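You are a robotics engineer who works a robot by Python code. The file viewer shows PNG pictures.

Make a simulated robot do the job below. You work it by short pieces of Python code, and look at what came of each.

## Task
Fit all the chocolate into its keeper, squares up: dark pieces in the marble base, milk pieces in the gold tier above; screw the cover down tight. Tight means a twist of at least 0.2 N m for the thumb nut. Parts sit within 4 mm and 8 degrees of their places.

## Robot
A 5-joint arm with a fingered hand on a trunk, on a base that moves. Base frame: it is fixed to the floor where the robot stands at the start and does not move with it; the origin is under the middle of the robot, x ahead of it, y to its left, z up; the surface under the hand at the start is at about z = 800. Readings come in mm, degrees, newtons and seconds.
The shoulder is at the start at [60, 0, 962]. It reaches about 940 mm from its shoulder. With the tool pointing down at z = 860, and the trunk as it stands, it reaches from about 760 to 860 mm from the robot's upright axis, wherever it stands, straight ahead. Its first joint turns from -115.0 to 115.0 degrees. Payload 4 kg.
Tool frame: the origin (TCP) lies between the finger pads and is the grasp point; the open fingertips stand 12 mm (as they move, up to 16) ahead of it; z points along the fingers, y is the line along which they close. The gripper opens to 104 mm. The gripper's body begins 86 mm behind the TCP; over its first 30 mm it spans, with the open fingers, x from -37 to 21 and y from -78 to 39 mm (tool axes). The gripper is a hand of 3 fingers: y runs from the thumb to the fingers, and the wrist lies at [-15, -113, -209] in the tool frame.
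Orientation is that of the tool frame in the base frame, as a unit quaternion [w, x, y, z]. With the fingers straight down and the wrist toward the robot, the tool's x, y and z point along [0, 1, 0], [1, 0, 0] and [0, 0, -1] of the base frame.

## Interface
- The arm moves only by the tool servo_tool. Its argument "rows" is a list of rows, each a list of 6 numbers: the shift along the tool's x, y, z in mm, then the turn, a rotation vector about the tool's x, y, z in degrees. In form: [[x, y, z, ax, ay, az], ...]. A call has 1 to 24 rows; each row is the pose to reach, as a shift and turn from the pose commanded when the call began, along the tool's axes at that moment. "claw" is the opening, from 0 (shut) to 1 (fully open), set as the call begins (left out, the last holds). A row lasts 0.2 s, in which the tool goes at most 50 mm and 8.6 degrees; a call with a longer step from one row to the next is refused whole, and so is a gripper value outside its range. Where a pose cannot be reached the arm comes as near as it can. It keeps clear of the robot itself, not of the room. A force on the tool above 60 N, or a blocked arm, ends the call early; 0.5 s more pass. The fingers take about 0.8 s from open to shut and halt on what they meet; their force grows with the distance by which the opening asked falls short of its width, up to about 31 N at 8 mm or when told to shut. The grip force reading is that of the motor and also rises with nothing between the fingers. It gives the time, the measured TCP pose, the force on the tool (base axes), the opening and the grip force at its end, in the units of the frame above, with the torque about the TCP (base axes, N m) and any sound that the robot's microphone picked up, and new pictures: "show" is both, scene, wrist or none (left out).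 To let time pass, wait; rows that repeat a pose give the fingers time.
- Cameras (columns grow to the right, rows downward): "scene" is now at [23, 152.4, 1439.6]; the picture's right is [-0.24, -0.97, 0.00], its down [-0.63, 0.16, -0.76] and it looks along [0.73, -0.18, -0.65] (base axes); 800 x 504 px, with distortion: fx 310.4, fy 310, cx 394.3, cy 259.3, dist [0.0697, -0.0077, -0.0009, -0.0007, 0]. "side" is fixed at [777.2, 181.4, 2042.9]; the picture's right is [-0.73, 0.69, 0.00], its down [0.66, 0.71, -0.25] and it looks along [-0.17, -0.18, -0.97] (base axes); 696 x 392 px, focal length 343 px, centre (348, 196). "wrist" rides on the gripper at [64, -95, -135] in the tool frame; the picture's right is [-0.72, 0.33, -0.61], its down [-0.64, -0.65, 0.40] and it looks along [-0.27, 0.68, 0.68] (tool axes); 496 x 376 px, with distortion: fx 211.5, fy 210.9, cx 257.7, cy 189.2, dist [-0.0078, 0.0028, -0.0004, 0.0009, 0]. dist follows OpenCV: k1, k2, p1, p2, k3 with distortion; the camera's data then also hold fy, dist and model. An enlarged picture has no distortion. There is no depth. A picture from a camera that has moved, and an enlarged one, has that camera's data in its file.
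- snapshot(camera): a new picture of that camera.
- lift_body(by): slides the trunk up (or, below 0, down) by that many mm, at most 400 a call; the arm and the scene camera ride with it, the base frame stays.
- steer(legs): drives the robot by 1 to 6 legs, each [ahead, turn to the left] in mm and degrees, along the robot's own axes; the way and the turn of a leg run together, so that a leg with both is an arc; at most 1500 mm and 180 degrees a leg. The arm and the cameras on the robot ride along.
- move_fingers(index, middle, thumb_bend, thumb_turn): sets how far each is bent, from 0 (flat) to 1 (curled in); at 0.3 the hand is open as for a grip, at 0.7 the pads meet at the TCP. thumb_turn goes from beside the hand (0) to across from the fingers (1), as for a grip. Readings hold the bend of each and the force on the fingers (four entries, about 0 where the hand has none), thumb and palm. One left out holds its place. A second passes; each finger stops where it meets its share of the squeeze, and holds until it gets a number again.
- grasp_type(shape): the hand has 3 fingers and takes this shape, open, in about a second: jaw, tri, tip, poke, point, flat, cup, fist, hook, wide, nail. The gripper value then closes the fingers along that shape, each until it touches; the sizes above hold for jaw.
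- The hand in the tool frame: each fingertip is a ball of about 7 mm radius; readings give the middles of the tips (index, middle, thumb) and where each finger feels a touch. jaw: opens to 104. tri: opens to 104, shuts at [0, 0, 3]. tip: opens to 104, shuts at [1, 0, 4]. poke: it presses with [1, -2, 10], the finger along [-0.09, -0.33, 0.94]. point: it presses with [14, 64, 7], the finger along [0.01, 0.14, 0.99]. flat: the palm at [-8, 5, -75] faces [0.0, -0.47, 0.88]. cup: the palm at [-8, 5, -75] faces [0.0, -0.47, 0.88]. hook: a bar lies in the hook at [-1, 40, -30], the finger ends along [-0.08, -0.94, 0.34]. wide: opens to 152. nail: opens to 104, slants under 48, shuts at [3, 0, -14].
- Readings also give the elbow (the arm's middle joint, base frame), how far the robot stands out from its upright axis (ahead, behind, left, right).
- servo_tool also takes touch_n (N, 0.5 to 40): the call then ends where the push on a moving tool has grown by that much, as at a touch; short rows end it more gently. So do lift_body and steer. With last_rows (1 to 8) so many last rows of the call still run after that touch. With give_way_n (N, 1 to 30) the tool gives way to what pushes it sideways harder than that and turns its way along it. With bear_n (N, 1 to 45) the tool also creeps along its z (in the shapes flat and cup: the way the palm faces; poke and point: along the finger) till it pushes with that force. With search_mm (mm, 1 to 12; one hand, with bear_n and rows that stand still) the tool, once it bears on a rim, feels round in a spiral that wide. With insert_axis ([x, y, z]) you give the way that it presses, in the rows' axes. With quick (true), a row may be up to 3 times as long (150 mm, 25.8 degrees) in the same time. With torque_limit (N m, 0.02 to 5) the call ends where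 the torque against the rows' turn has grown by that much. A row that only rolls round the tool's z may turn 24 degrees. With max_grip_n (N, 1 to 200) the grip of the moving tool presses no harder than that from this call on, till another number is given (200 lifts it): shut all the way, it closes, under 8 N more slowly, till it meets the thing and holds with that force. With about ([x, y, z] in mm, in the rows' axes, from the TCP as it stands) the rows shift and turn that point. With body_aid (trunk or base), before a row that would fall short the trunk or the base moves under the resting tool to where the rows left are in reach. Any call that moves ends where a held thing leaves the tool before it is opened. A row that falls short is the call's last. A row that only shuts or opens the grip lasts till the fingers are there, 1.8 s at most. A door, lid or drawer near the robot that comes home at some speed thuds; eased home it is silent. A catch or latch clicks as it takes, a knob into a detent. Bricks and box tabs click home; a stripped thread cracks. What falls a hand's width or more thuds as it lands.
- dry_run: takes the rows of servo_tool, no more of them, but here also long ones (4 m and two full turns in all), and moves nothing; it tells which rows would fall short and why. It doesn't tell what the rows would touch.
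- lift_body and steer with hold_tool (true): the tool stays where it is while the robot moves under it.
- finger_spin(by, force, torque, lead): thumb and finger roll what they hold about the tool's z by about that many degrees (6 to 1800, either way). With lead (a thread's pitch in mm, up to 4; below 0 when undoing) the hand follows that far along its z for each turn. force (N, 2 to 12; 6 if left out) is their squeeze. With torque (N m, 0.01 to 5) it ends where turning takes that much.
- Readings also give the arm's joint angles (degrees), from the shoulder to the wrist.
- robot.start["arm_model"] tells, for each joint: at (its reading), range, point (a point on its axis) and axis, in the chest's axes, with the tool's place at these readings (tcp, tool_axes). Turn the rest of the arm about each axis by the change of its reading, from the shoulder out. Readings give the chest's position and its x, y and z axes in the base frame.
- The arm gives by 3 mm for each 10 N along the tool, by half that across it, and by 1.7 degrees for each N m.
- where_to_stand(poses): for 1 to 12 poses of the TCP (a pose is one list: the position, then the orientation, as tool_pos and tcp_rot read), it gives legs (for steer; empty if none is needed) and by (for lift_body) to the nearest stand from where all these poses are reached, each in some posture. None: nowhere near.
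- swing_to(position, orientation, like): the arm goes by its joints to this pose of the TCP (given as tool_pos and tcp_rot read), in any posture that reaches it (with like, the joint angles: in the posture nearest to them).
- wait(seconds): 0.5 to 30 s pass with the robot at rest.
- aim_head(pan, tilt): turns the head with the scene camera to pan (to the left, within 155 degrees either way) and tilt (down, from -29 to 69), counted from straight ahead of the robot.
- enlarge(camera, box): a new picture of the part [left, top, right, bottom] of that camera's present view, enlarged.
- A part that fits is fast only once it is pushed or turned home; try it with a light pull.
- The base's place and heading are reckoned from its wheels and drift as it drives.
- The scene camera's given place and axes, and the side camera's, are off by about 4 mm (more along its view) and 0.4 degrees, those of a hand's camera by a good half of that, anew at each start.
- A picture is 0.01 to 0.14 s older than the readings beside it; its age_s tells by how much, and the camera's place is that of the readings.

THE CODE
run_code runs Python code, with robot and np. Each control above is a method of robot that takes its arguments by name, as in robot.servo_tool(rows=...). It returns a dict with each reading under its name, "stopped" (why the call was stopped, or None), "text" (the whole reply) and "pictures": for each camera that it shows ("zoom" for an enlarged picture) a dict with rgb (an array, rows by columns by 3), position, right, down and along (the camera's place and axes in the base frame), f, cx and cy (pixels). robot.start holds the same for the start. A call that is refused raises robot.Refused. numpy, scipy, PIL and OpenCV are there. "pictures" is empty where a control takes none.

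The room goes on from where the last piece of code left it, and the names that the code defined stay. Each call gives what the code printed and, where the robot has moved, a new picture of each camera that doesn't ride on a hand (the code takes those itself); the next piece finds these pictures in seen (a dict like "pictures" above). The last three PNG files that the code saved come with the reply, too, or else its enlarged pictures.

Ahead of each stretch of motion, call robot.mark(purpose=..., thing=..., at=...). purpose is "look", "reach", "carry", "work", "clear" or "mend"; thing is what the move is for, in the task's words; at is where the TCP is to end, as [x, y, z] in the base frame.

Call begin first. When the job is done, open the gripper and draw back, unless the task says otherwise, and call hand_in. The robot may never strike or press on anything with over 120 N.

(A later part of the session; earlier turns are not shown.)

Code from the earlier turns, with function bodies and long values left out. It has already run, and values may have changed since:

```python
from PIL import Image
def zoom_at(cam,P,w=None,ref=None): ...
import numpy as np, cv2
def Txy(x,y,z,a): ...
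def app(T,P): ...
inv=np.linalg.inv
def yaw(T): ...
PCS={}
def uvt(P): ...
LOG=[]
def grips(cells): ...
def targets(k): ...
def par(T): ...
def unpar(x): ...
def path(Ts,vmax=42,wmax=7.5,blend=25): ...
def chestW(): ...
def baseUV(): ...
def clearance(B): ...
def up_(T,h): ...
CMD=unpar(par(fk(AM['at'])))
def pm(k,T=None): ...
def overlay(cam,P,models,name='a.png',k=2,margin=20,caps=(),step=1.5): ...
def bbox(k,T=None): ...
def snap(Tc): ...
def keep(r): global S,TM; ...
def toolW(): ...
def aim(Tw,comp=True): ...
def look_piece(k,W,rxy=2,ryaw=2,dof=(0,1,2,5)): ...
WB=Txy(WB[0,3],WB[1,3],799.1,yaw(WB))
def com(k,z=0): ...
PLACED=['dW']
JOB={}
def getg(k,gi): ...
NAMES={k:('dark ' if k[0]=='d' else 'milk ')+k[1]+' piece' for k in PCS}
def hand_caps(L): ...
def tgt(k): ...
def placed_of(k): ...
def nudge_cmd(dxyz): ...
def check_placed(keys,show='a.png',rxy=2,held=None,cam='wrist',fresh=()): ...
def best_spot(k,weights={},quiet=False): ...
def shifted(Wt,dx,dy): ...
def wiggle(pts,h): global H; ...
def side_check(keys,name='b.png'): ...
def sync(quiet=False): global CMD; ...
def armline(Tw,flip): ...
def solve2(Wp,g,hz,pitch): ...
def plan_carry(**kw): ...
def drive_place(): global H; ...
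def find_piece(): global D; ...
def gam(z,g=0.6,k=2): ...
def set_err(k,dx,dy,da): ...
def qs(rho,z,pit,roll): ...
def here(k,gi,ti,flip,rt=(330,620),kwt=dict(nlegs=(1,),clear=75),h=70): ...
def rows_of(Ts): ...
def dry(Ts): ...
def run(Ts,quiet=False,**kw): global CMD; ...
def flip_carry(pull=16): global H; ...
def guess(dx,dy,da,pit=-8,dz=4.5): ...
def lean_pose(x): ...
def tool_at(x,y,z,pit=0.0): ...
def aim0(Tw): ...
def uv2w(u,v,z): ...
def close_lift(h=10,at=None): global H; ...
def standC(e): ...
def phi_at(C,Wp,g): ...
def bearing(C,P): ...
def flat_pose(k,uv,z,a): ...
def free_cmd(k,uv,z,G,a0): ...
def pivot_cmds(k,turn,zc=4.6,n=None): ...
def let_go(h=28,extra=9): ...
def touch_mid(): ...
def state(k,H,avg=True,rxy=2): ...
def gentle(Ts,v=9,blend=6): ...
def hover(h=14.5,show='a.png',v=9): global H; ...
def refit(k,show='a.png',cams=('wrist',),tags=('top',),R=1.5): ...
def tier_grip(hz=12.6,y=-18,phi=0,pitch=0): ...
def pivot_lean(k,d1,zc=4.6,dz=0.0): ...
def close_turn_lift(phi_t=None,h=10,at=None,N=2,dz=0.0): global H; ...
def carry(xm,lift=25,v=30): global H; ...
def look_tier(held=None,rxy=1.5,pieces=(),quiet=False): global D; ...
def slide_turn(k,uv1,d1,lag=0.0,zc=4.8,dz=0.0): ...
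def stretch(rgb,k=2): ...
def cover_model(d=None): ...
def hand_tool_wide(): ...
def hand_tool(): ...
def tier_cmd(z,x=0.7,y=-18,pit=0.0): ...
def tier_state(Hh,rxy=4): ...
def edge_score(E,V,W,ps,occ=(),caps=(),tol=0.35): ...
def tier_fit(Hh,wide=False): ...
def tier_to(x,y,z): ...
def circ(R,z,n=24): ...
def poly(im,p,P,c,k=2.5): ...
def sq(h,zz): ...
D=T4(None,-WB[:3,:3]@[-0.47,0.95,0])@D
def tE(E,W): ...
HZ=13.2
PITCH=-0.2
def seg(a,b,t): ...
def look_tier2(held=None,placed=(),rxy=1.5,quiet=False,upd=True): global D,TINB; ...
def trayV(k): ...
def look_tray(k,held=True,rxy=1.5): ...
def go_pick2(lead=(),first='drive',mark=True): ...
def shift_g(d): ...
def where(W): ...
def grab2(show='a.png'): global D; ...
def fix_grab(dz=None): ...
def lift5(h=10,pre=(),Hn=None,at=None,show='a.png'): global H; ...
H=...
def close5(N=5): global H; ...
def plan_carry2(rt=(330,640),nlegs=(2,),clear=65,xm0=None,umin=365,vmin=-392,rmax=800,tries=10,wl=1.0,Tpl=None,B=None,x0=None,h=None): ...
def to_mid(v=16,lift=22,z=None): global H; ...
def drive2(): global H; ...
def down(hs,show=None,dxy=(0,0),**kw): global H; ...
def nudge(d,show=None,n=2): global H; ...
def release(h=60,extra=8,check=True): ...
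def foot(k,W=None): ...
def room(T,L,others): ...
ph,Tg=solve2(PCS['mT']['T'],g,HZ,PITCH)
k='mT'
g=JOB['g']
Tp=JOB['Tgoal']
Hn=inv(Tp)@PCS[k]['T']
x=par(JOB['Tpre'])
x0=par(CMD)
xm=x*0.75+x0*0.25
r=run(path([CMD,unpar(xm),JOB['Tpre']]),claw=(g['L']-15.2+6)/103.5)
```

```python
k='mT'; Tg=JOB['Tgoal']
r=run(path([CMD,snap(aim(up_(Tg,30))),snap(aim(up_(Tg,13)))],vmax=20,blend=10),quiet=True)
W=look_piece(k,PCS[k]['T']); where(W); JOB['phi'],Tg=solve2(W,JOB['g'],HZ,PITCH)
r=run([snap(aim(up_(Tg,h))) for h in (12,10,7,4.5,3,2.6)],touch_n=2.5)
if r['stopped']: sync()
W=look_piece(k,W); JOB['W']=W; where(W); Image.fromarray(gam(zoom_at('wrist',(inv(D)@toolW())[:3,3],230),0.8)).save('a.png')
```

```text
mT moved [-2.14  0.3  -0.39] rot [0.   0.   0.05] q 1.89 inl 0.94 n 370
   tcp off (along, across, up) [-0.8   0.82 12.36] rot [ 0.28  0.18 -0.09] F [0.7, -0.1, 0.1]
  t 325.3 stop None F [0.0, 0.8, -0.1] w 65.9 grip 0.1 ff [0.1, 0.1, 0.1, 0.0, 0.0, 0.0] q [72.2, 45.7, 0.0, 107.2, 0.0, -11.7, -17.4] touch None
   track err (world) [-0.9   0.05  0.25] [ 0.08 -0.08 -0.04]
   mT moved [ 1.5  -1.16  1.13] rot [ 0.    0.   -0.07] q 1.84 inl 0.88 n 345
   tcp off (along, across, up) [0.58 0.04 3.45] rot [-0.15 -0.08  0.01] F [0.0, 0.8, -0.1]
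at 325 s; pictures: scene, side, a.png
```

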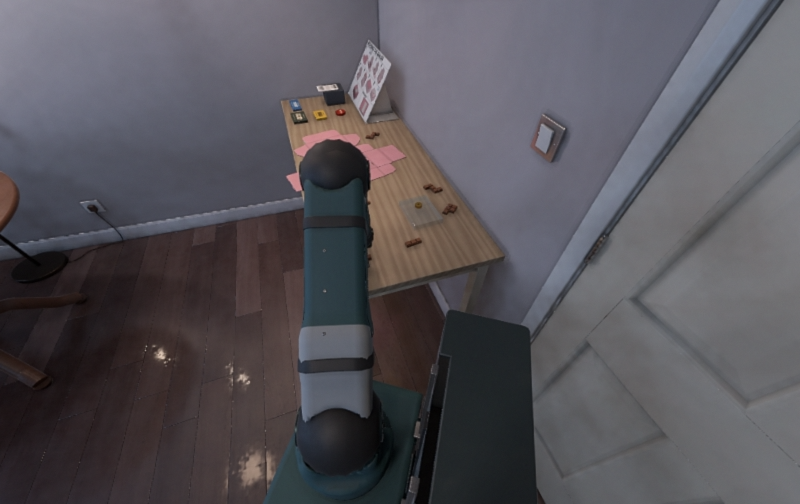

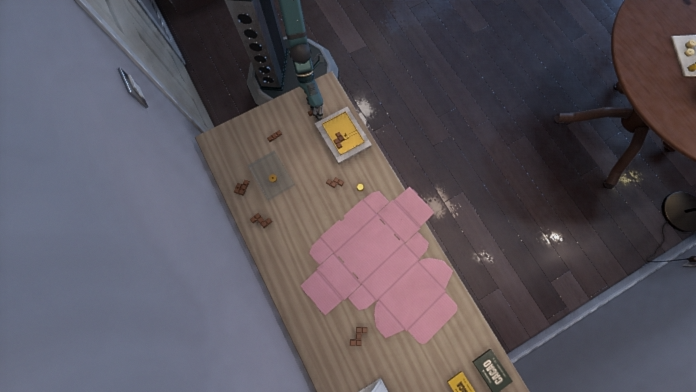

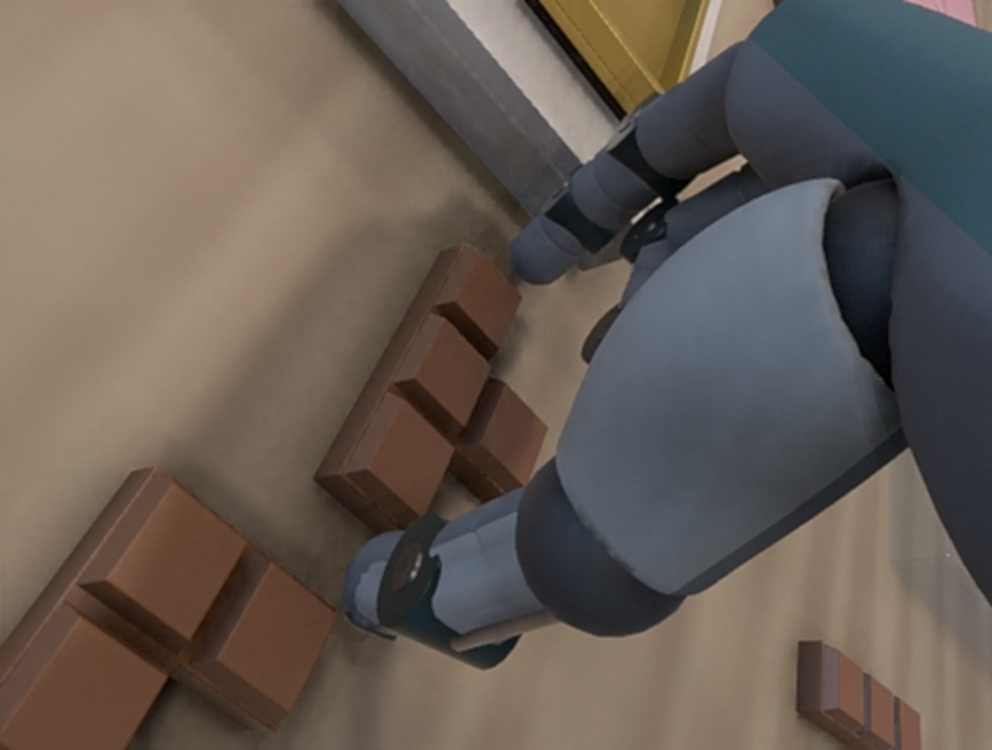

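```python
JOB['phi'],Tg=solve2(JOB['W'],JOB['g'],HZ,PITCH)
r=run([snap(aim(up_(Tg,h))) for h in (1.6,0.5,0.2,0.2)]); JOB['W']=look_piece(k,JOB['W']); e=where(JOB['W'])
if abs(e[2])<0.9 and S['force'][2]<3.2:
    if close5(): lift5(15)
```

```text
t 326.2 stop None F [0.4, 0.3, 0.0] w 65.7 grip 0.1 ff [0.0, 0.1, 0.0, 0.0, 0.5, 0.0] q [72.3, 46.2, 0.0, 107.1, 0.0, -12.1, -17.4] touch [None, None, [3.4, -46.0, 11.9]]
   track err (world) [-0.15  1.13 -1.49] [-0.06 -0.13 -0.1 ]
   mT moved [ 0.33  1.21 -1.27] rot [0.   0.   0.05] q 1.82 inl 0.89 n 347
   tcp off (along, across, up) [-0.09 -0.5  -0.25] rot [-0.15 -0.05  0.  ] F [0.4, 0.3, 0.0]
  t 327.9 stop None F [-0.14, 0.0, 0.87] w 54.1 grip 5.0 ff [4.5, 0.1, 0.0, 0.0, 5.0, 0.0] q [72.3, 46.2, 0.0, 107.2, 0.0, -12.1, -17.4] touch [[-0.3, 28.7, 4.8], None, [-0.1, -32.3, 5.3]]
   track err (world) [-0.14  0.98 -1.54] [-0.04 -0.12 -0.1 ]
   t 327.9 com in tool [ 2.44 -1.13  5.  ] (free [ 2.37 -0.99  5.2 ] ) rot [-0.43 -0.04 -0.38] z 800.7 inl 0.94/510 w 54.1 F 5.0 4.5 5.0
   tcp over piece bottom 12.4
   t 329.0 com in tool [ 2.53 -1.15  6.32] (free [ 2.33 -0.91  6.68] ) rot [0.35 0.44 0.45] z 815.1 inl 0.83/519 w 53.9 F 5.5 4.1 4.1
   tcp over piece bottom 13.7 [[0.2, 28.3, 4.6], None, [0.9, -32.3, 4.1]] tilt [0.01 0.44]
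at 329 s; pictures: scene, side, a.png
```

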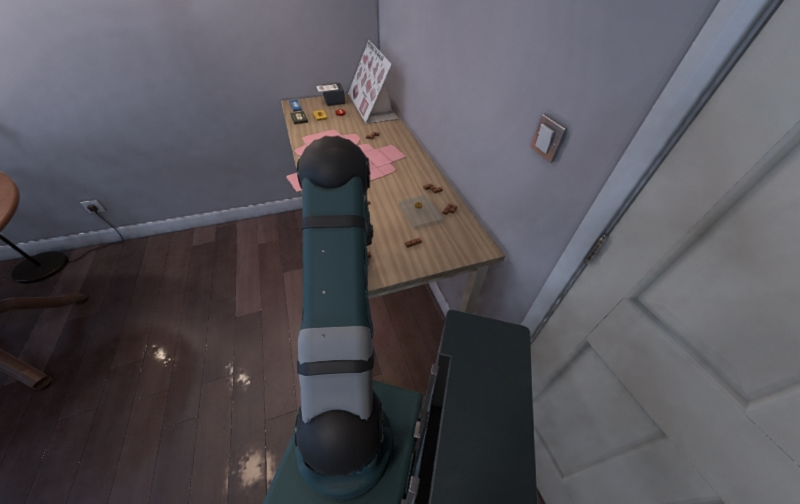

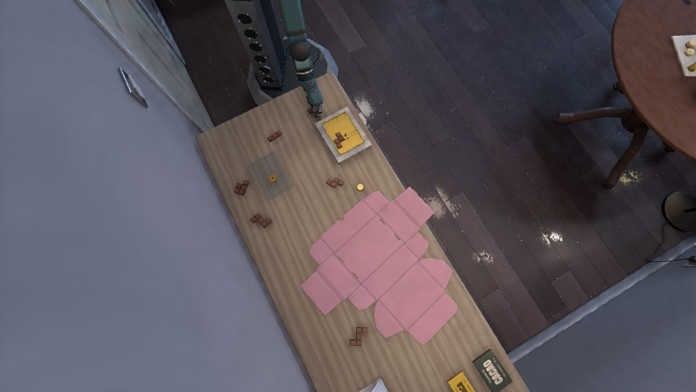

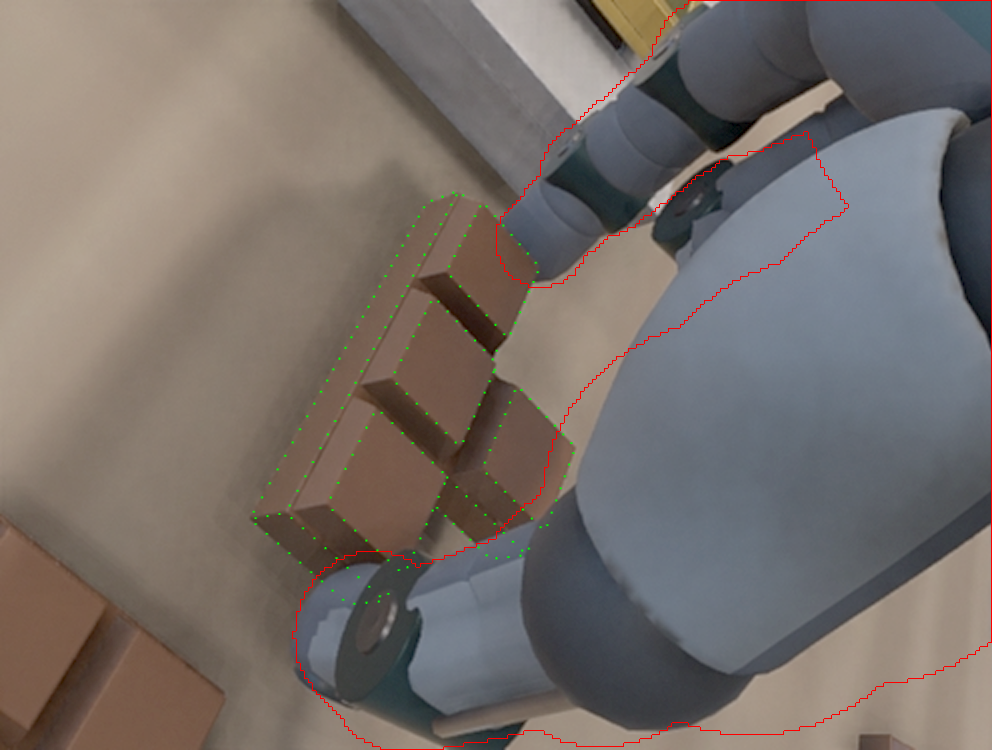

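```python
b=plan_carry2(rt=(330,560),nlegs=(2,),vmin=-380,umin=372,clear=62)
```

```text
legs [[464.7, -17.6], [574.7, -58.05]] end [-40. -21.  71.] rho 381 q1 84 az -13.1 clear 62 cost 7.7 xm [513. -83.] from [ 581.  -72. -284.  141.  -17.] to [ 499.  -84. -217.  141.  -18.]
   track [ 501. -279.] [[575.0, -377.0], [525.0, -333.0], [479.0, -285.0], [436.0, -234.0], [396.0, -180.0], [377.0, -134.0], [395.0, -110.0], [417.0, -90.0], [444.0, -76.0], [472.0, -67.0]] [470. -74.]
at 329 s; pictures: none, as the robot has not moved
```

```python
to_mid(v=14,lift=30)
if inv(H)[2,3]<15.5: drive2()
```

```text
t 332.2 com in tool [ 2.64 -1.38  6.17] (free [ 2.64 -1.38  6.18] ) rot [-0.26 -0.76 -0.32] z 879.9 inl 0.87/522 w 53.9 F 5.5 4.1 3.9
   tcp over bottom 13.6 [[-0.6, 28.2, 4.9], None, [0.7, -32.2, 5.5]]
  t 338.3 stop None F [0.0, 0.0, -0.3] w 53.8 grip 5.5 ff [4.0, 0.1, 0.0, 0.1, 4.0, 0.0] q [83.1, 28.0, 0.0, 123.2, 0.0, -10.0, -18.5] touch [[-0.2, 27.7, 5.5], None, [0.6, -32.4, 5.1]]
    ['cut short: leg 2']
   base [-42.02 -23.4   71.15] track [-0.76 -2.9  -1.24]
   t 338.3 com in tool [ 2.65 -1.37  6.01] (free [ 2.58 -1.22  6.22] ) rot [-0.33 -0.26 -0.16] z 881.5 inl 0.81/522 w 53.8 F 5.5 4.0 4.0
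   tcp over bottom 13.5
   tier seen off by [ 0.5  -6.08  0.31 -0.15] tilt [0.07 0.18] q 1.94 score 0.96/0.98 (1) inl 0.76 n 1132 alone-joint [ 0.04 -0.29 -0.23 -0.02]
   mS2 not seen
   spot [0.13 0.02] -0.11 gaps {'mL': 0.97, 'mS2': 0.98, 'mZ1': 0.85, None: 0.83} least later 0.70
   lean needed -0.83 err [10.12  9.81 48.   -0.93  0.24  1.52]
at 338 s; pictures: scene, side, a.png
```

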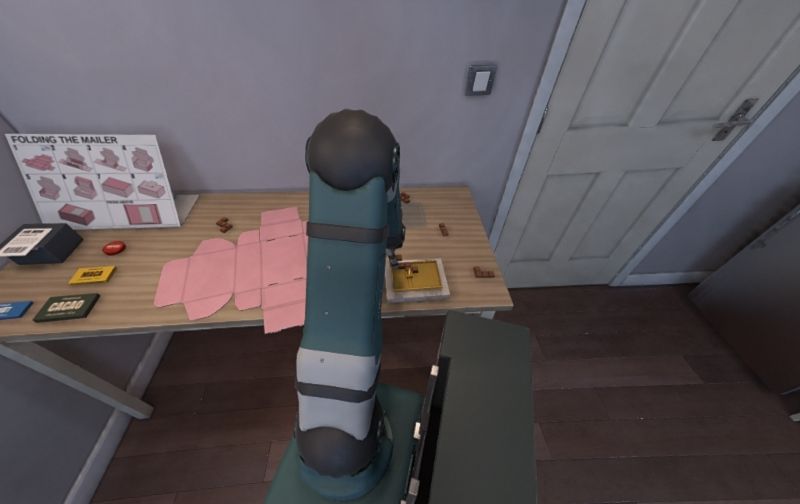

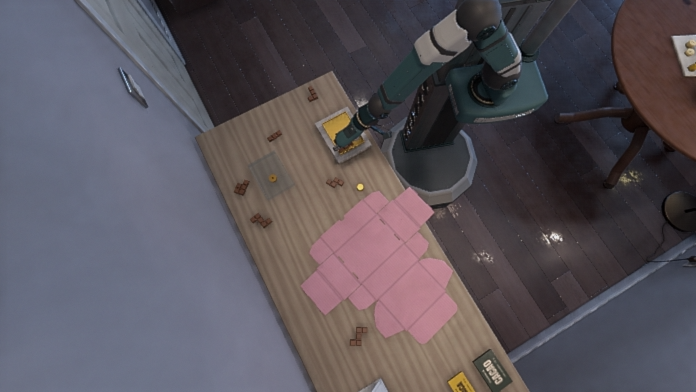

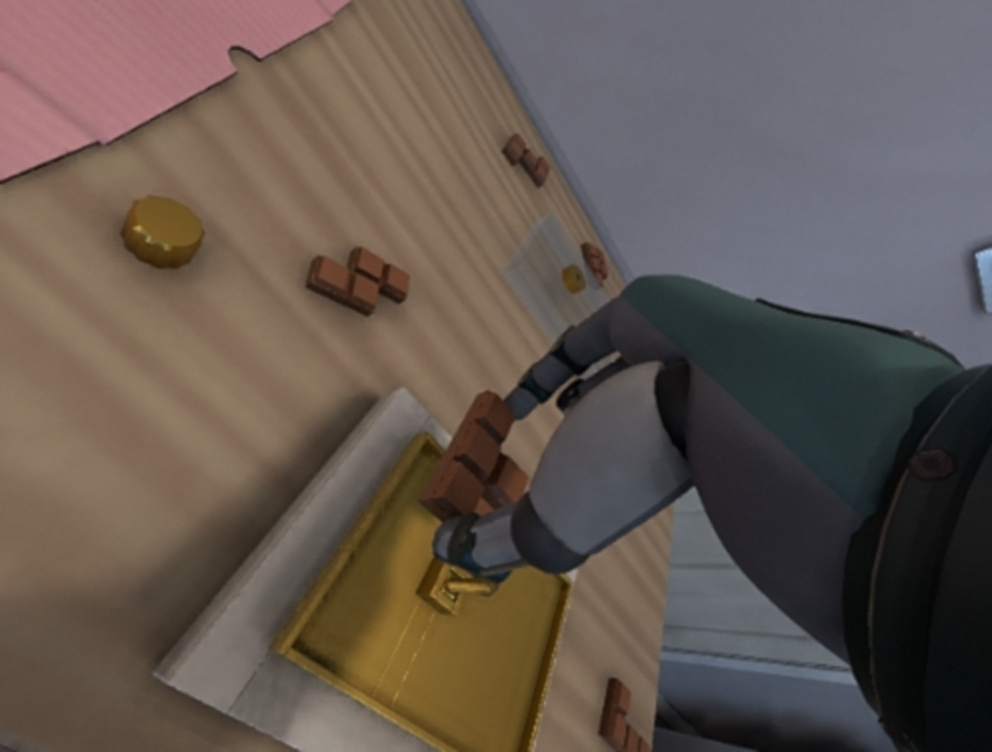

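```python
print(S['text']); print([ (L['time_s'],L.get('cut short')) for L in LOG if 'cut short' in L['text']]); print(clearance(JOB['place']['P']).round(0))
```

```text
time_s: 338.3
tool_pos: [450.4, -189.1, 894.1]
tcp_rot: [0.066, 0.775, 0.624, -0.075]
force: [0.0, 0.0, -0.3]
torque: [0.01, 0.01, 0.03]
width: 53.8
finger_force: 5.5
shape: tip
bend: [0.5, 1.0, 0.48, 1.0]
finger forces: [4.0, 0.1, 0.0, 0.1, 4.0, 0.0]
fingertips: [[0.1, 32.0, 3.2], [-8.8, -3.3, -57.3], [0.4, -37.4, 3.2]]
touch: [[-0.2, 27.7, 5.5], -, [0.6, -32.4, 5.1]]
joint angles: [83.1, 28.0, 0.0, 123.2, 0.0, -10.0, -18.5]
elbow: [162.8, -44.4, 1394.3]
trunk travel left (down, up): [-625.0, 365.0]
robot x, y, heading: [-43.8, -8.3, 55.9]
stands out: [286.0, 286.0, 326.0, 558.0]
chest position: [-41.0, -7.9, 1112.6]
chest axes: [[0.5587, 0.8294, 0.0001], [-0.8294, 0.5587, 0.0001], [0.0, -0.0001, 1.0]]
head pan, tilt: [-74.9, 47.9]
cut short: leg 2
[(338.3, 'leg 2')]
[194. 176. 157. 140. 124. 110.  97.  85.  76.  69.  64.  62.  62.  64.  69.  77.  87.  98. 110. 123. 135. 145. 156. 167. 179. 192. 205. 217. 187.]
at 338 s; pictures: none, as the robot has not moved
```

```python
hover(14.5,v=8); check_placed(['mS2'],show=None,rxy=0,held=('mT',H))
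```

```text
t 340.0 stop None F [0.6, -0.4, 0.1] w 53.8 grip 4.7 ff [3.9, 0.0, 0.1, 0.1, 3.9, 0.1] q [84.5, 32.4, 0.0, 124.2, 0.0, -15.4, -18.4] touch [[0.2, 27.7, 5.8], None, [0.7, -31.9, 5.0]]
   track err (world) [ 2.57 -3.61 -1.08] [ 0.07 -0.33 -0.36]
   t 340.0 com in tool [ 2.8  -1.51  5.83] (free [ 2.81 -1.52  5.81] ) rot [-0.26  0.03 -0.1 ] z 848.0 inl 0.81/523 w 53.8 F 4.7 3.9 3.9
   tier seen off by [ 0.97 -0.79  0.79  0.02] tilt [0.13 0.09] q 0.00 score 0.84/0.88 (5) inl 0.79 n 978 alone-joint [-0.03  0.08  0.12  0.01]
   err [-0.1  -0.79 13.85 -1.01  0.43 -0.06] tcp over bottom 13.4
   mS2 err [ 0.11 -0.46 -0.21] inl 0.58 n 33 | free [ 115.5  -103.42 -122.66  -21.26   12.41  -18.65] inl 0.50
at 340 s; pictures: scene, side, a.png
```

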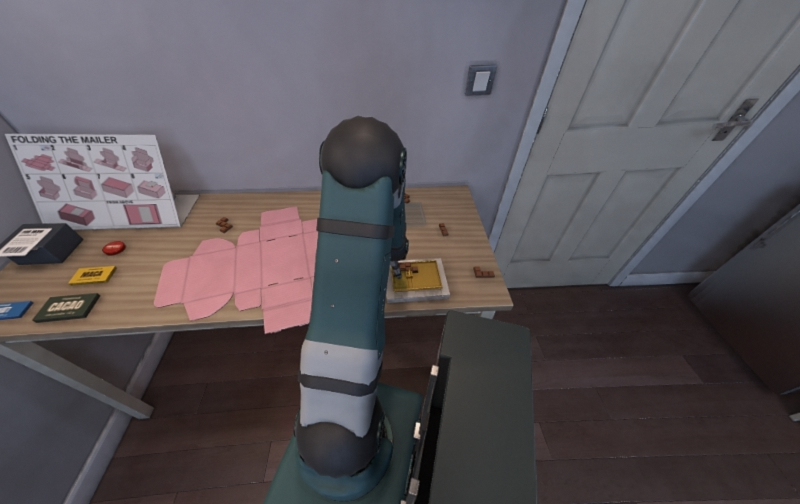

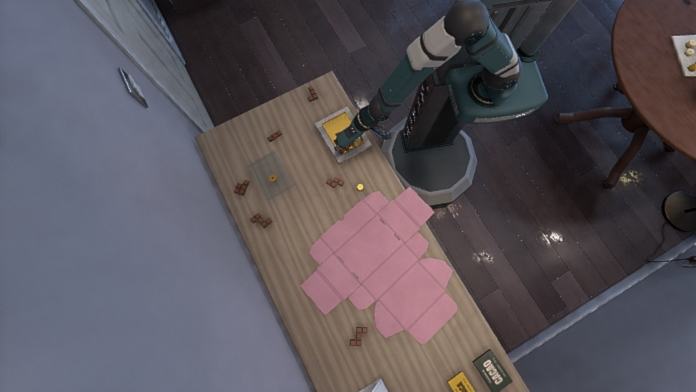

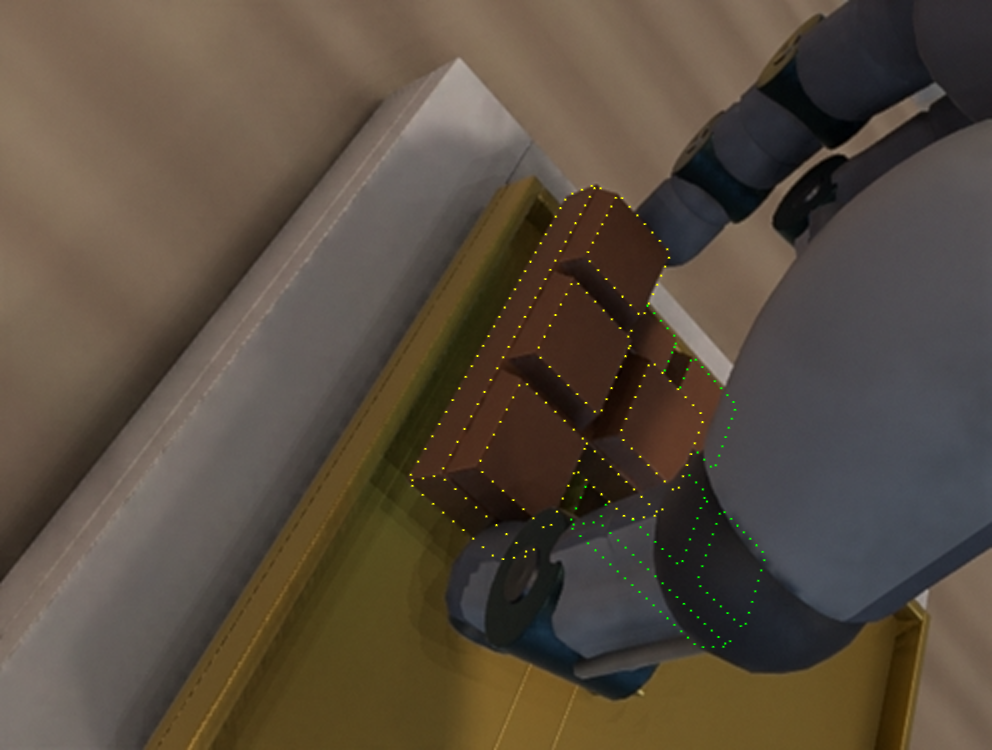

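```python
e=down([13,11.5,9.8,8.6,8.3],'a.png')
```

```text
t 341.2 stop None F [-0.3, -0.1, 0.8] w 53.8 grip 5.0 ff [4.0, 0.0, 0.0, 0.0, 3.9, 0.0] q [84.4, 33.2, 0.0, 124.1, 0.0, -16.2, -18.4] touch [[0.2, 27.3, 5.6], None, [1.2, -31.5, 5.1]]
   track err (world) [ 2.52 -3.46 -0.75] [ 0.25 -0.21 -0.44]
   t 341.2 com in tool [ 2.76 -1.47  5.9 ] (free [ 2.71 -1.36  6.04] ) rot [-0.06 -0.07 -0.03] z 841.8 inl 0.80/522 w 53.8 F 5.0 4.0 3.9
   tier seen off by [-0.22  0.44 -0.28  0.07] tilt [0.23 0.19] q 0.00 score 0.87/0.89 (1) inl 0.81 n 944 alone-joint [-0.04  0.19  0.2   0.01]
   err [ 0.1  -0.27  8.97 -1.02  0.41 -0.05] tcp over bottom 13.3
at 341 s; pictures: scene, side, a.png
```

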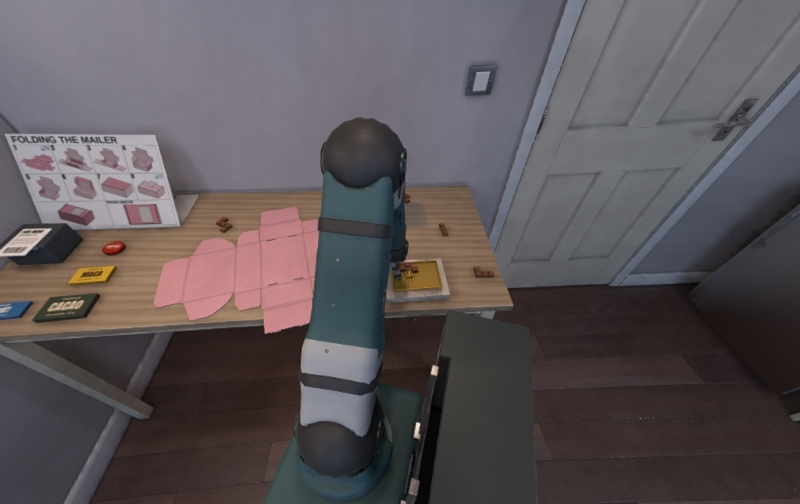

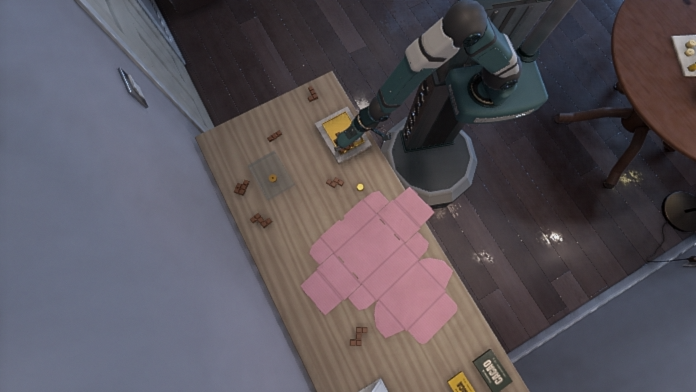

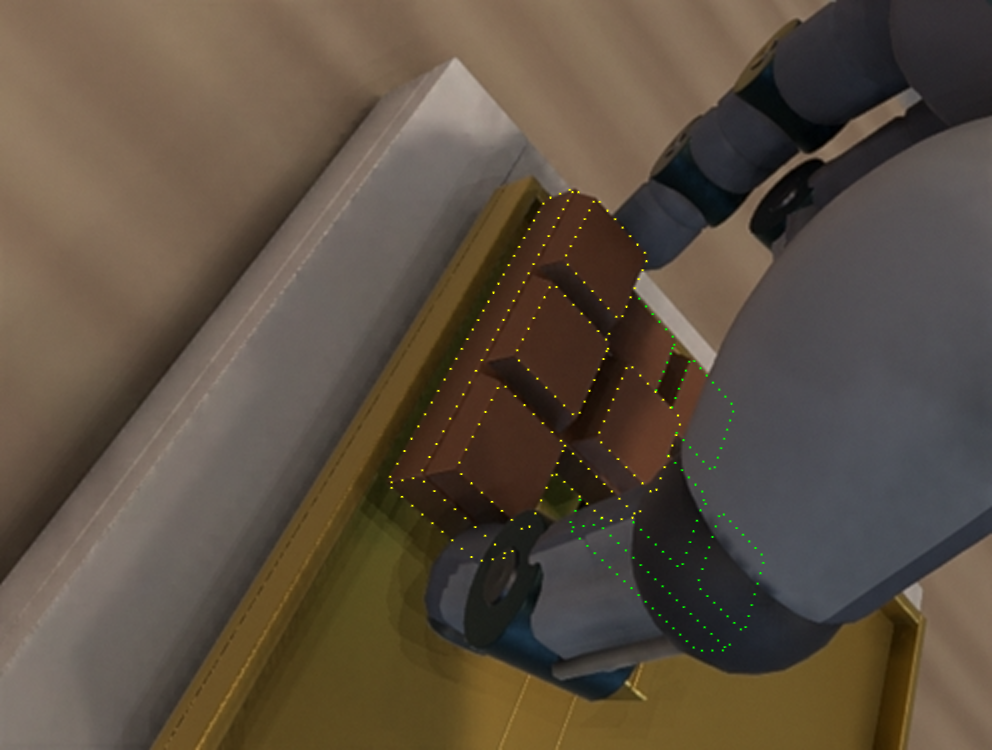

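```python
e=down([8,6.6,5.2,4.3,4.1],'a.png',touch_n=2.5)
```

```text
t 342.4 stop None F [-0.6, -0.5, 0.1] w 54.7 grip 4.8 ff [4.3, 0.0, 0.0, 0.0, 4.4, 0.0] q [84.4, 33.9, 0.0, 124.4, 0.0, -17.7, -18.3] touch [[0.2, 28.3, 5.1], None, [0.0, -31.6, 5.1]]
   track err (world) [ 1.86 -2.89 -1.25] [-0.13 -0.32 -0.3 ]
   t 342.4 com in tool [ 2.11 -0.94  6.71] (free [ 1.97 -0.73  7.01] ) rot [ 0.42 -0.73  0.6 ] z 836.1 inl 0.80/520 w 54.7 F 4.8 4.3 4.4
   tier seen off by [-0.59 -0.5  -0.59  0.  ] tilt [0.1  0.17] q 0.00 score 0.89/0.91 (1) inl 0.72 n 927 alone-joint [-0.   -0.03  0.01  0.02]
   err [ 0.42 -0.06  3.65 -1.8  -0.52  0.54] tcp over bottom 14.0
at 342 s; pictures: scene, side, a.png
```

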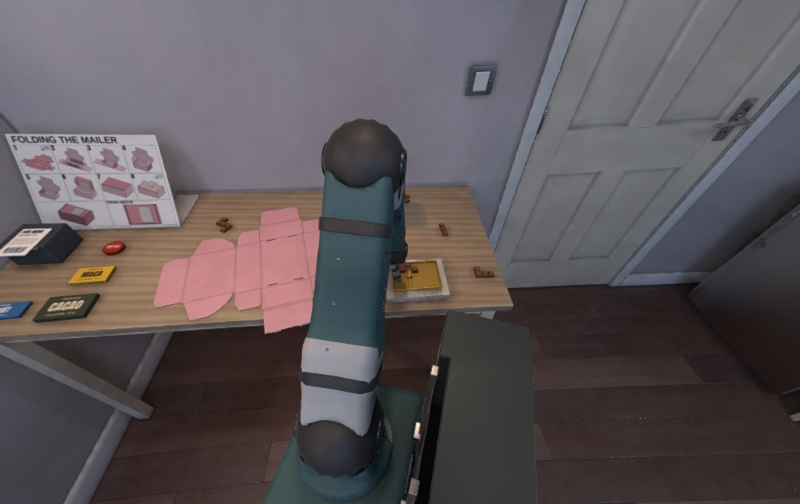

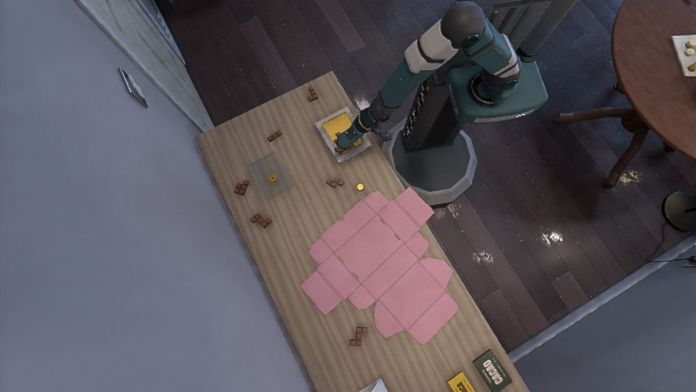

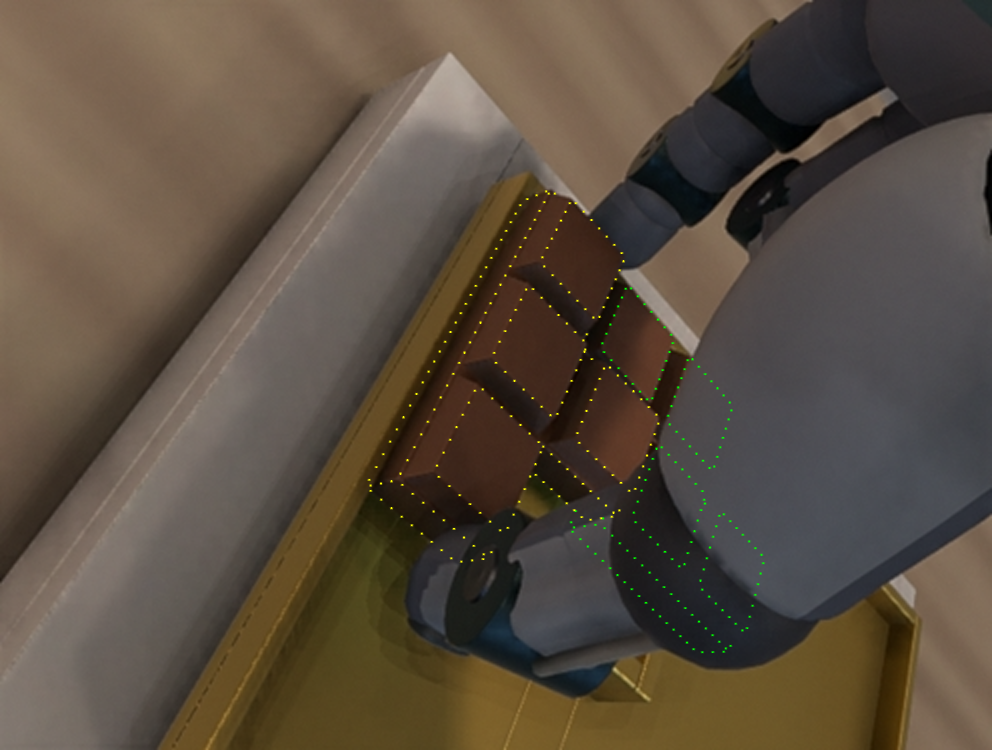

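```python
release(h=55)
for gi,g in enumerate(grips(PCS['mI']['cells'])): print(gi,g['kind'],g['a'],g['b'],round(g['L']),round(g['off'],1))
print(baseUV()); C=chestW()
for gi in (0,1):
  for ti in range(len(targets('mI'))):
    try: g=getg('mI',gi); print(gi,ti,phi_at(C,PCS['mI']['T'],g),phi_at(C,WB@targets('mI')[ti],g))
    except Exception as e: pass
```

```text
t 344.8 stop None F [0.1, -1.1, -0.2] w 68.6 grip 0.0 ff [0.0, 0.0, 0.0, 0.0, 0.0, 0.0] q [84.4, 25.5, 0.0, 125.2, 0.0, -10.0, -18.3] touch None
   track err (world) [ 3.   -2.65 -0.44] [-0.05 -0.32 -0.23]
   tier seen off by [ 1.46  0.68  1.18 -0.06] tilt [0.12 0.14] q 0.00 score 0.95/0.97 (1) inl 0.73 n 1321 alone-joint [ 0.01 -0.04  0.05  0.01]
   mS2 err [ 0.15 -0.27 -0.34] inl 0.77 n 230 | free [-0.09  0.09  0.48  0.2  -0.29 -0.11] inl 0.76
   mT err [-0.1  -0.3   0.32] inl 0.85 n 407 | free [-0.04 -0.32 -0.06  0.02 -0.17  0.36] inl 0.85
0 flat [-54.7   0. ] [14.7  0. ] 69 0.0
1 flat [14.7  0. ] [-54.7   0. ] 69 0.0
2 flat [-20.  -14.7] [-20.   14.7] 29 0.0
3 flat [-20.   14.7] [-20.  -14.7] 29 0.0
[-46.23 -18.58  71.25]
0 0 -24.735022417680035 -20.795908489884816
0 1 -24.735022417680035 -21.7591626654274
1 0 -25.99161912266782 -21.759162665427404
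1 1 -25.99161912266782 -20.795908489884805
at 345 s; pictures: scene, side, a.png
```

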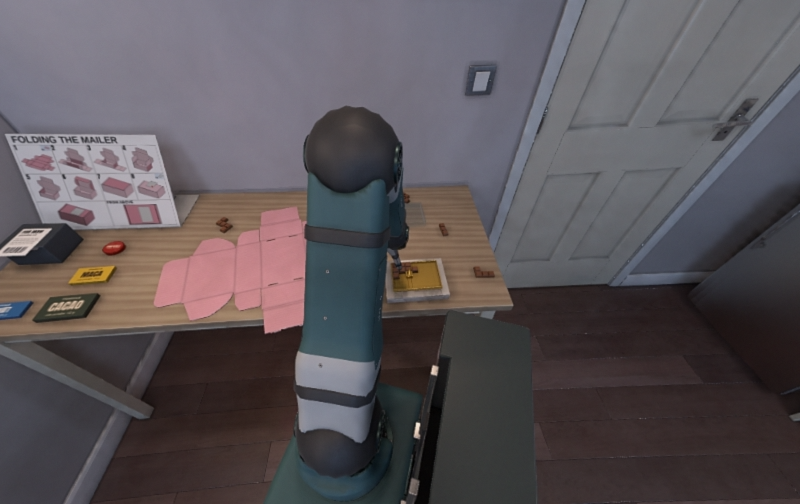

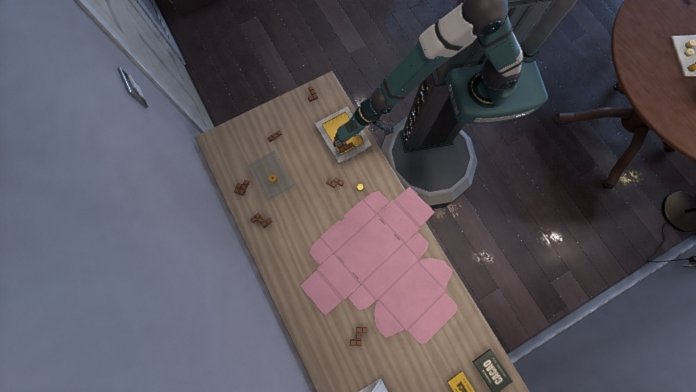

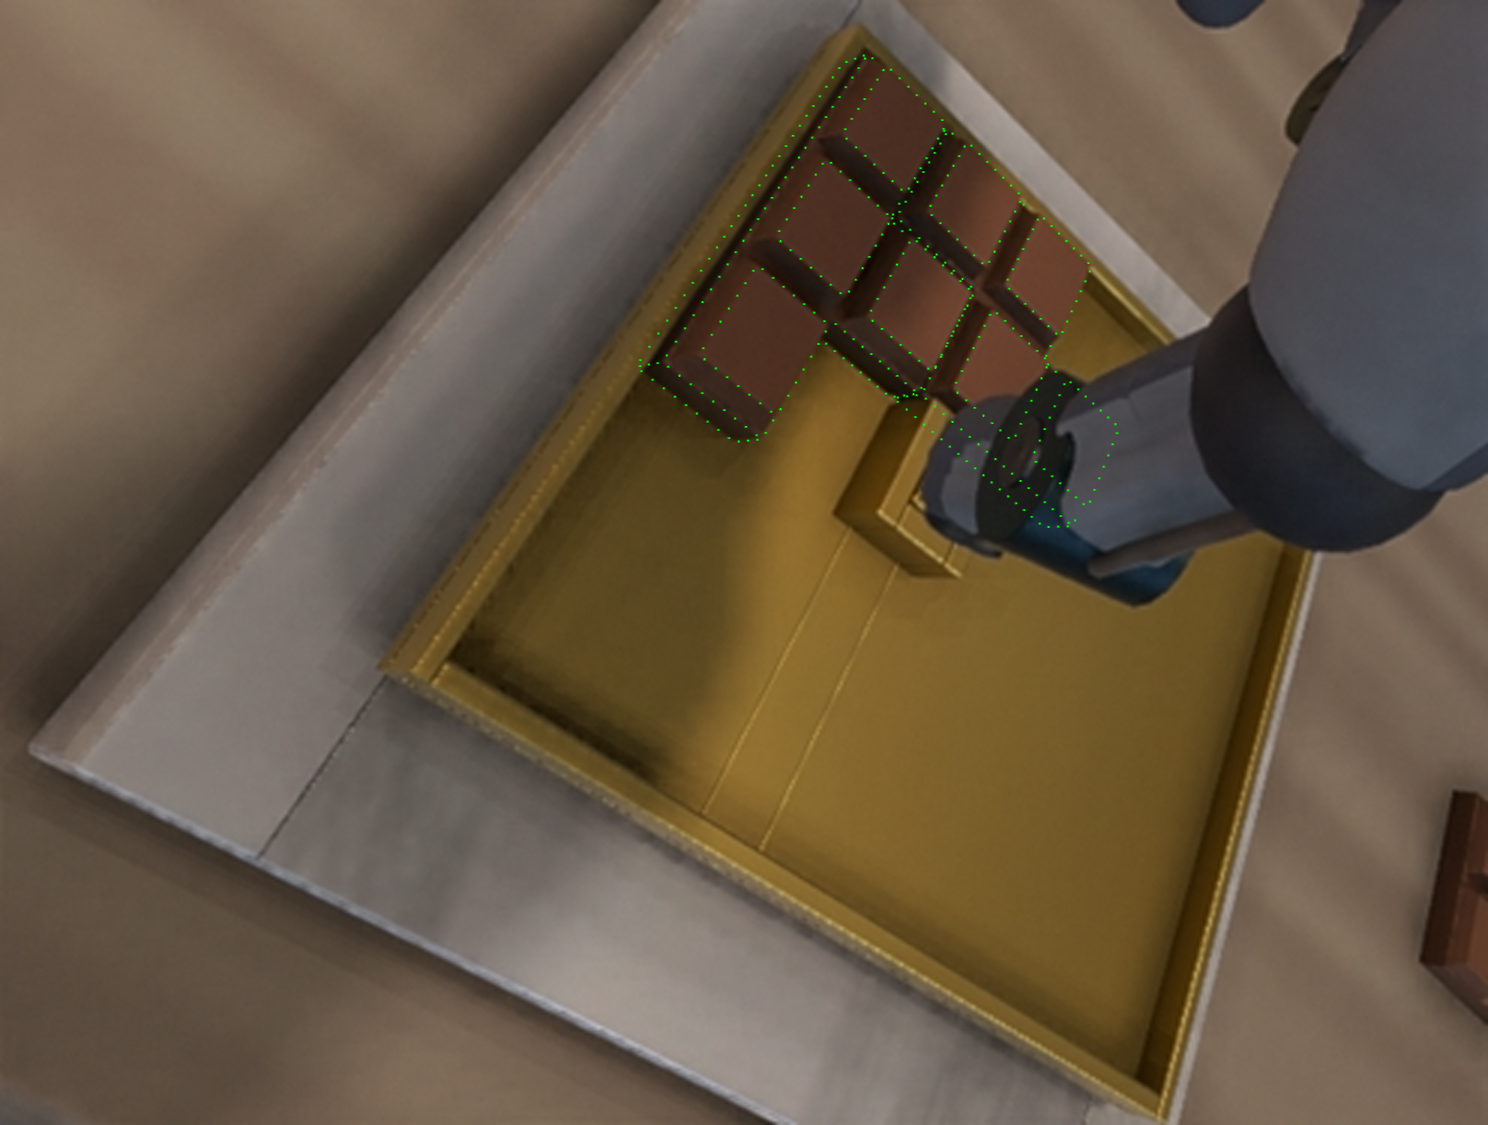

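```python
here('mI',0,0,False,h=60)
x=par(JOB['Tpre']); x0=par(CMD); xm=x*0.55+x0*0.45; xm[2]=x0[2]+3
go_pick2(lead=[unpar(xm)])
HZ=13.3; JOB['phi'],JOB['Tgoal']=solve2(PCS['mI']['T'],JOB['g'],HZ,PITCH); e=grab2('b.png')
```

```text
phi -24.65530351002602 [ 764.42  -93.77 -238.47  136.65  -36.68] [ 93.1   61.69   0.    62.77   0.    12.19 -36.68]
  t 347.0 stop None F [0.3, -0.3, -0.3] w 73.7 grip 0.0 ff [0.0, 0.0, 0.0, 0.0, 0.0, 0.0] q [93.1, 62.0, 0.0, 62.0, 0.0, 12.8, -36.9] touch None
   track err (world) [ 3.51 -1.72 -0.77] [ 0.18 -0.01 -0.31]
   mI moved [-0.89 -0.55 -2.64] rot [0.  0.  0.2] q 1.71 inl 0.92 n 292
   mI moved [-0.06  0.02  0.14] rot [0.   0.   0.03] q 0.00 inl 0.88 n 292
   phi -24.8 [ 93.23  68.23   0.    61.08   0.     6.7  -37.2 ]
   mI moved [ 0.75 -1.01 -0.51] rot [0.   0.   0.08] q 1.59 inl 0.79 n 291
   tcp off (along, across, up) [-1.45  0.21  3.49] rot [-0.03 -0.1   0.04] F [-0.8, -0.4, -0.6]
   mI moved [-0.55 -0.07  0.54] rot [ 0.    0.   -0.05] q 1.62 inl 0.74 n 291
   tcp off (along, across, up) [-0.15 -0.21  1.25] rot [-0.2  -0.12 -0.03] F [0.2, -0.2, -0.2]
at 350 s; pictures: scene, side, a.png, b.png
```

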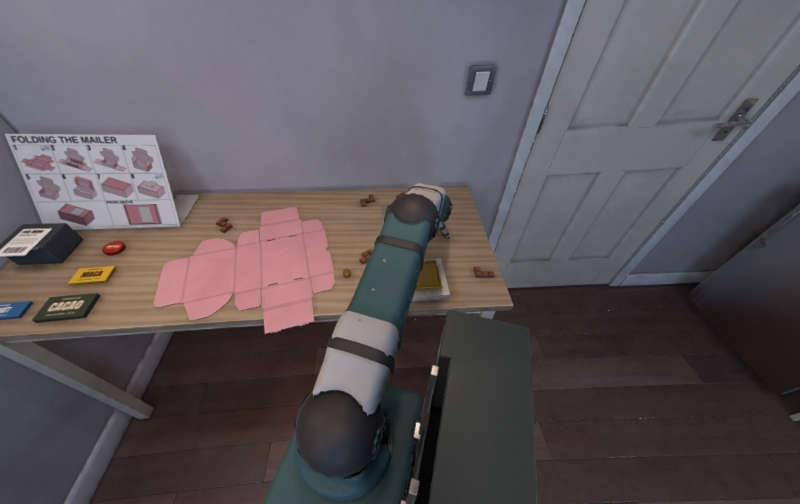

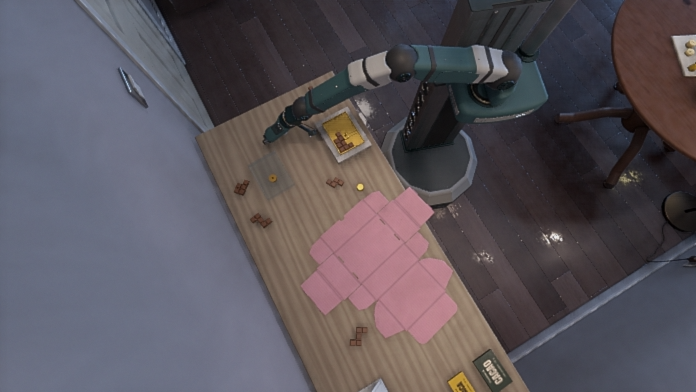

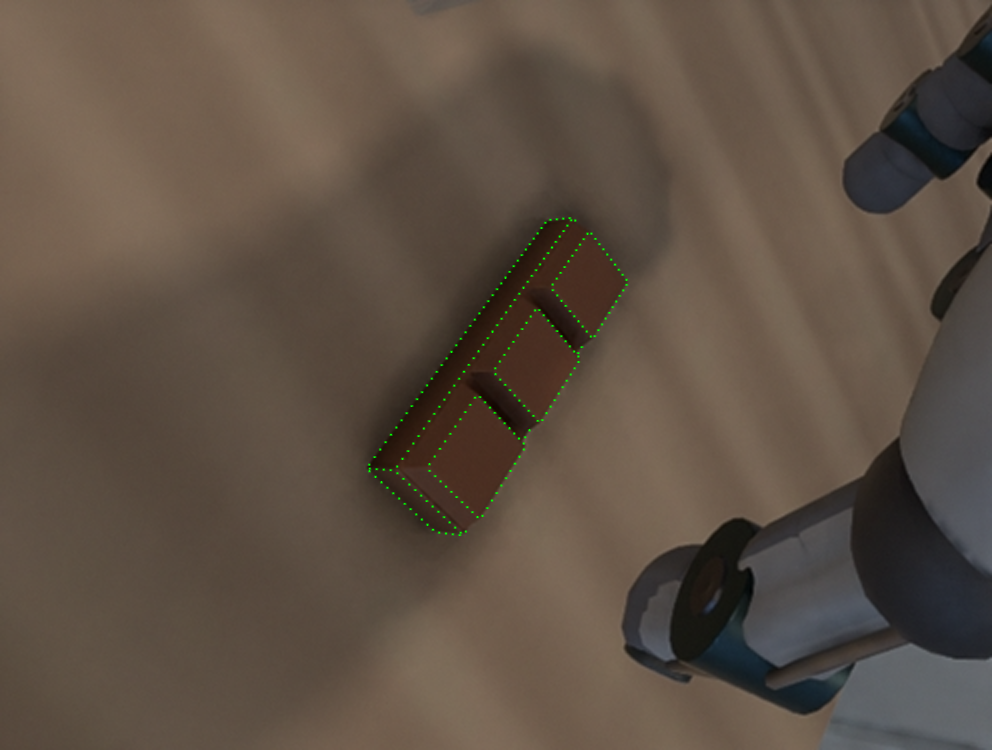

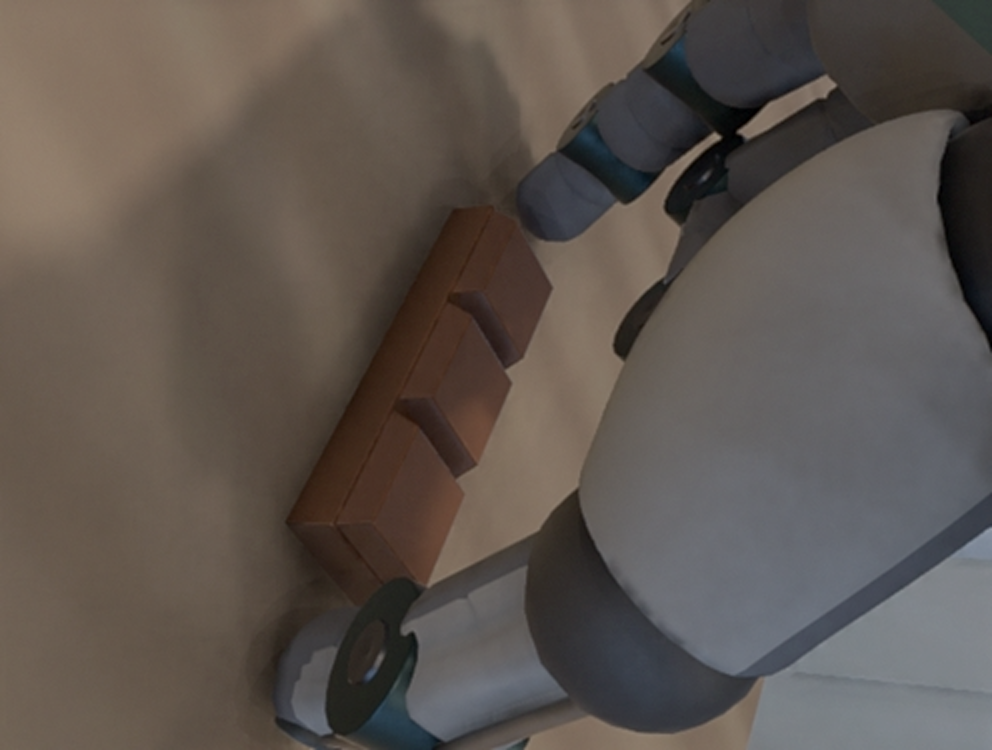

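```python
T=snap(up_(CMD,-1.4)); r=run([T,T],quiet=True); JOB['W']=look_piece('mI',JOB['W']); e=where(JOB['W']); print(S.get('touch'))
if abs(e[2])<0.8 and S['force'][2]<3.2:
    if close5(): lift5(12)
```

```text
mI moved [ 1.38 -0.25  0.  ] rot [0.   0.   0.17] q 1.59 inl 0.70 n 291
   tcp off (along, across, up) [ 0.03 -0.24 -0.07] rot [-0.04 -0.1   0.07] F [-0.1, 0.0, 1.7]
[None, None, [4.7, -49.2, 11.2]]
  t 351.5 stop None F [0.02, 0.11, 1.64] w 57.6 grip 4.9 ff [1.6, 0.0, 0.0, 0.0, 1.8, 0.0] q [93.3, 68.8, 0.0, 60.0, 0.0, 7.3, -37.6] touch [[0.7, 33.2, 8.5], None, [1.0, -36.7, 8.0]]
   track err (world) [ 3.55 -2.99  0.42] [ 0.09 -0.2  -0.41]
   t 351.5 com in tool [ 2.48 -1.22  4.6 ] (free [ 2.52 -1.31  4.5 ] ) rot [ 2.32  0.14 -0.16] z 801.7 inl 0.95/386 w 57.6 F 4.9 1.6 1.8
   tcp over piece bottom 12.2
at 352 s; pictures: scene, side, 2463_zoom.png, 2467_zoom.png, 2468_zoom.png
```

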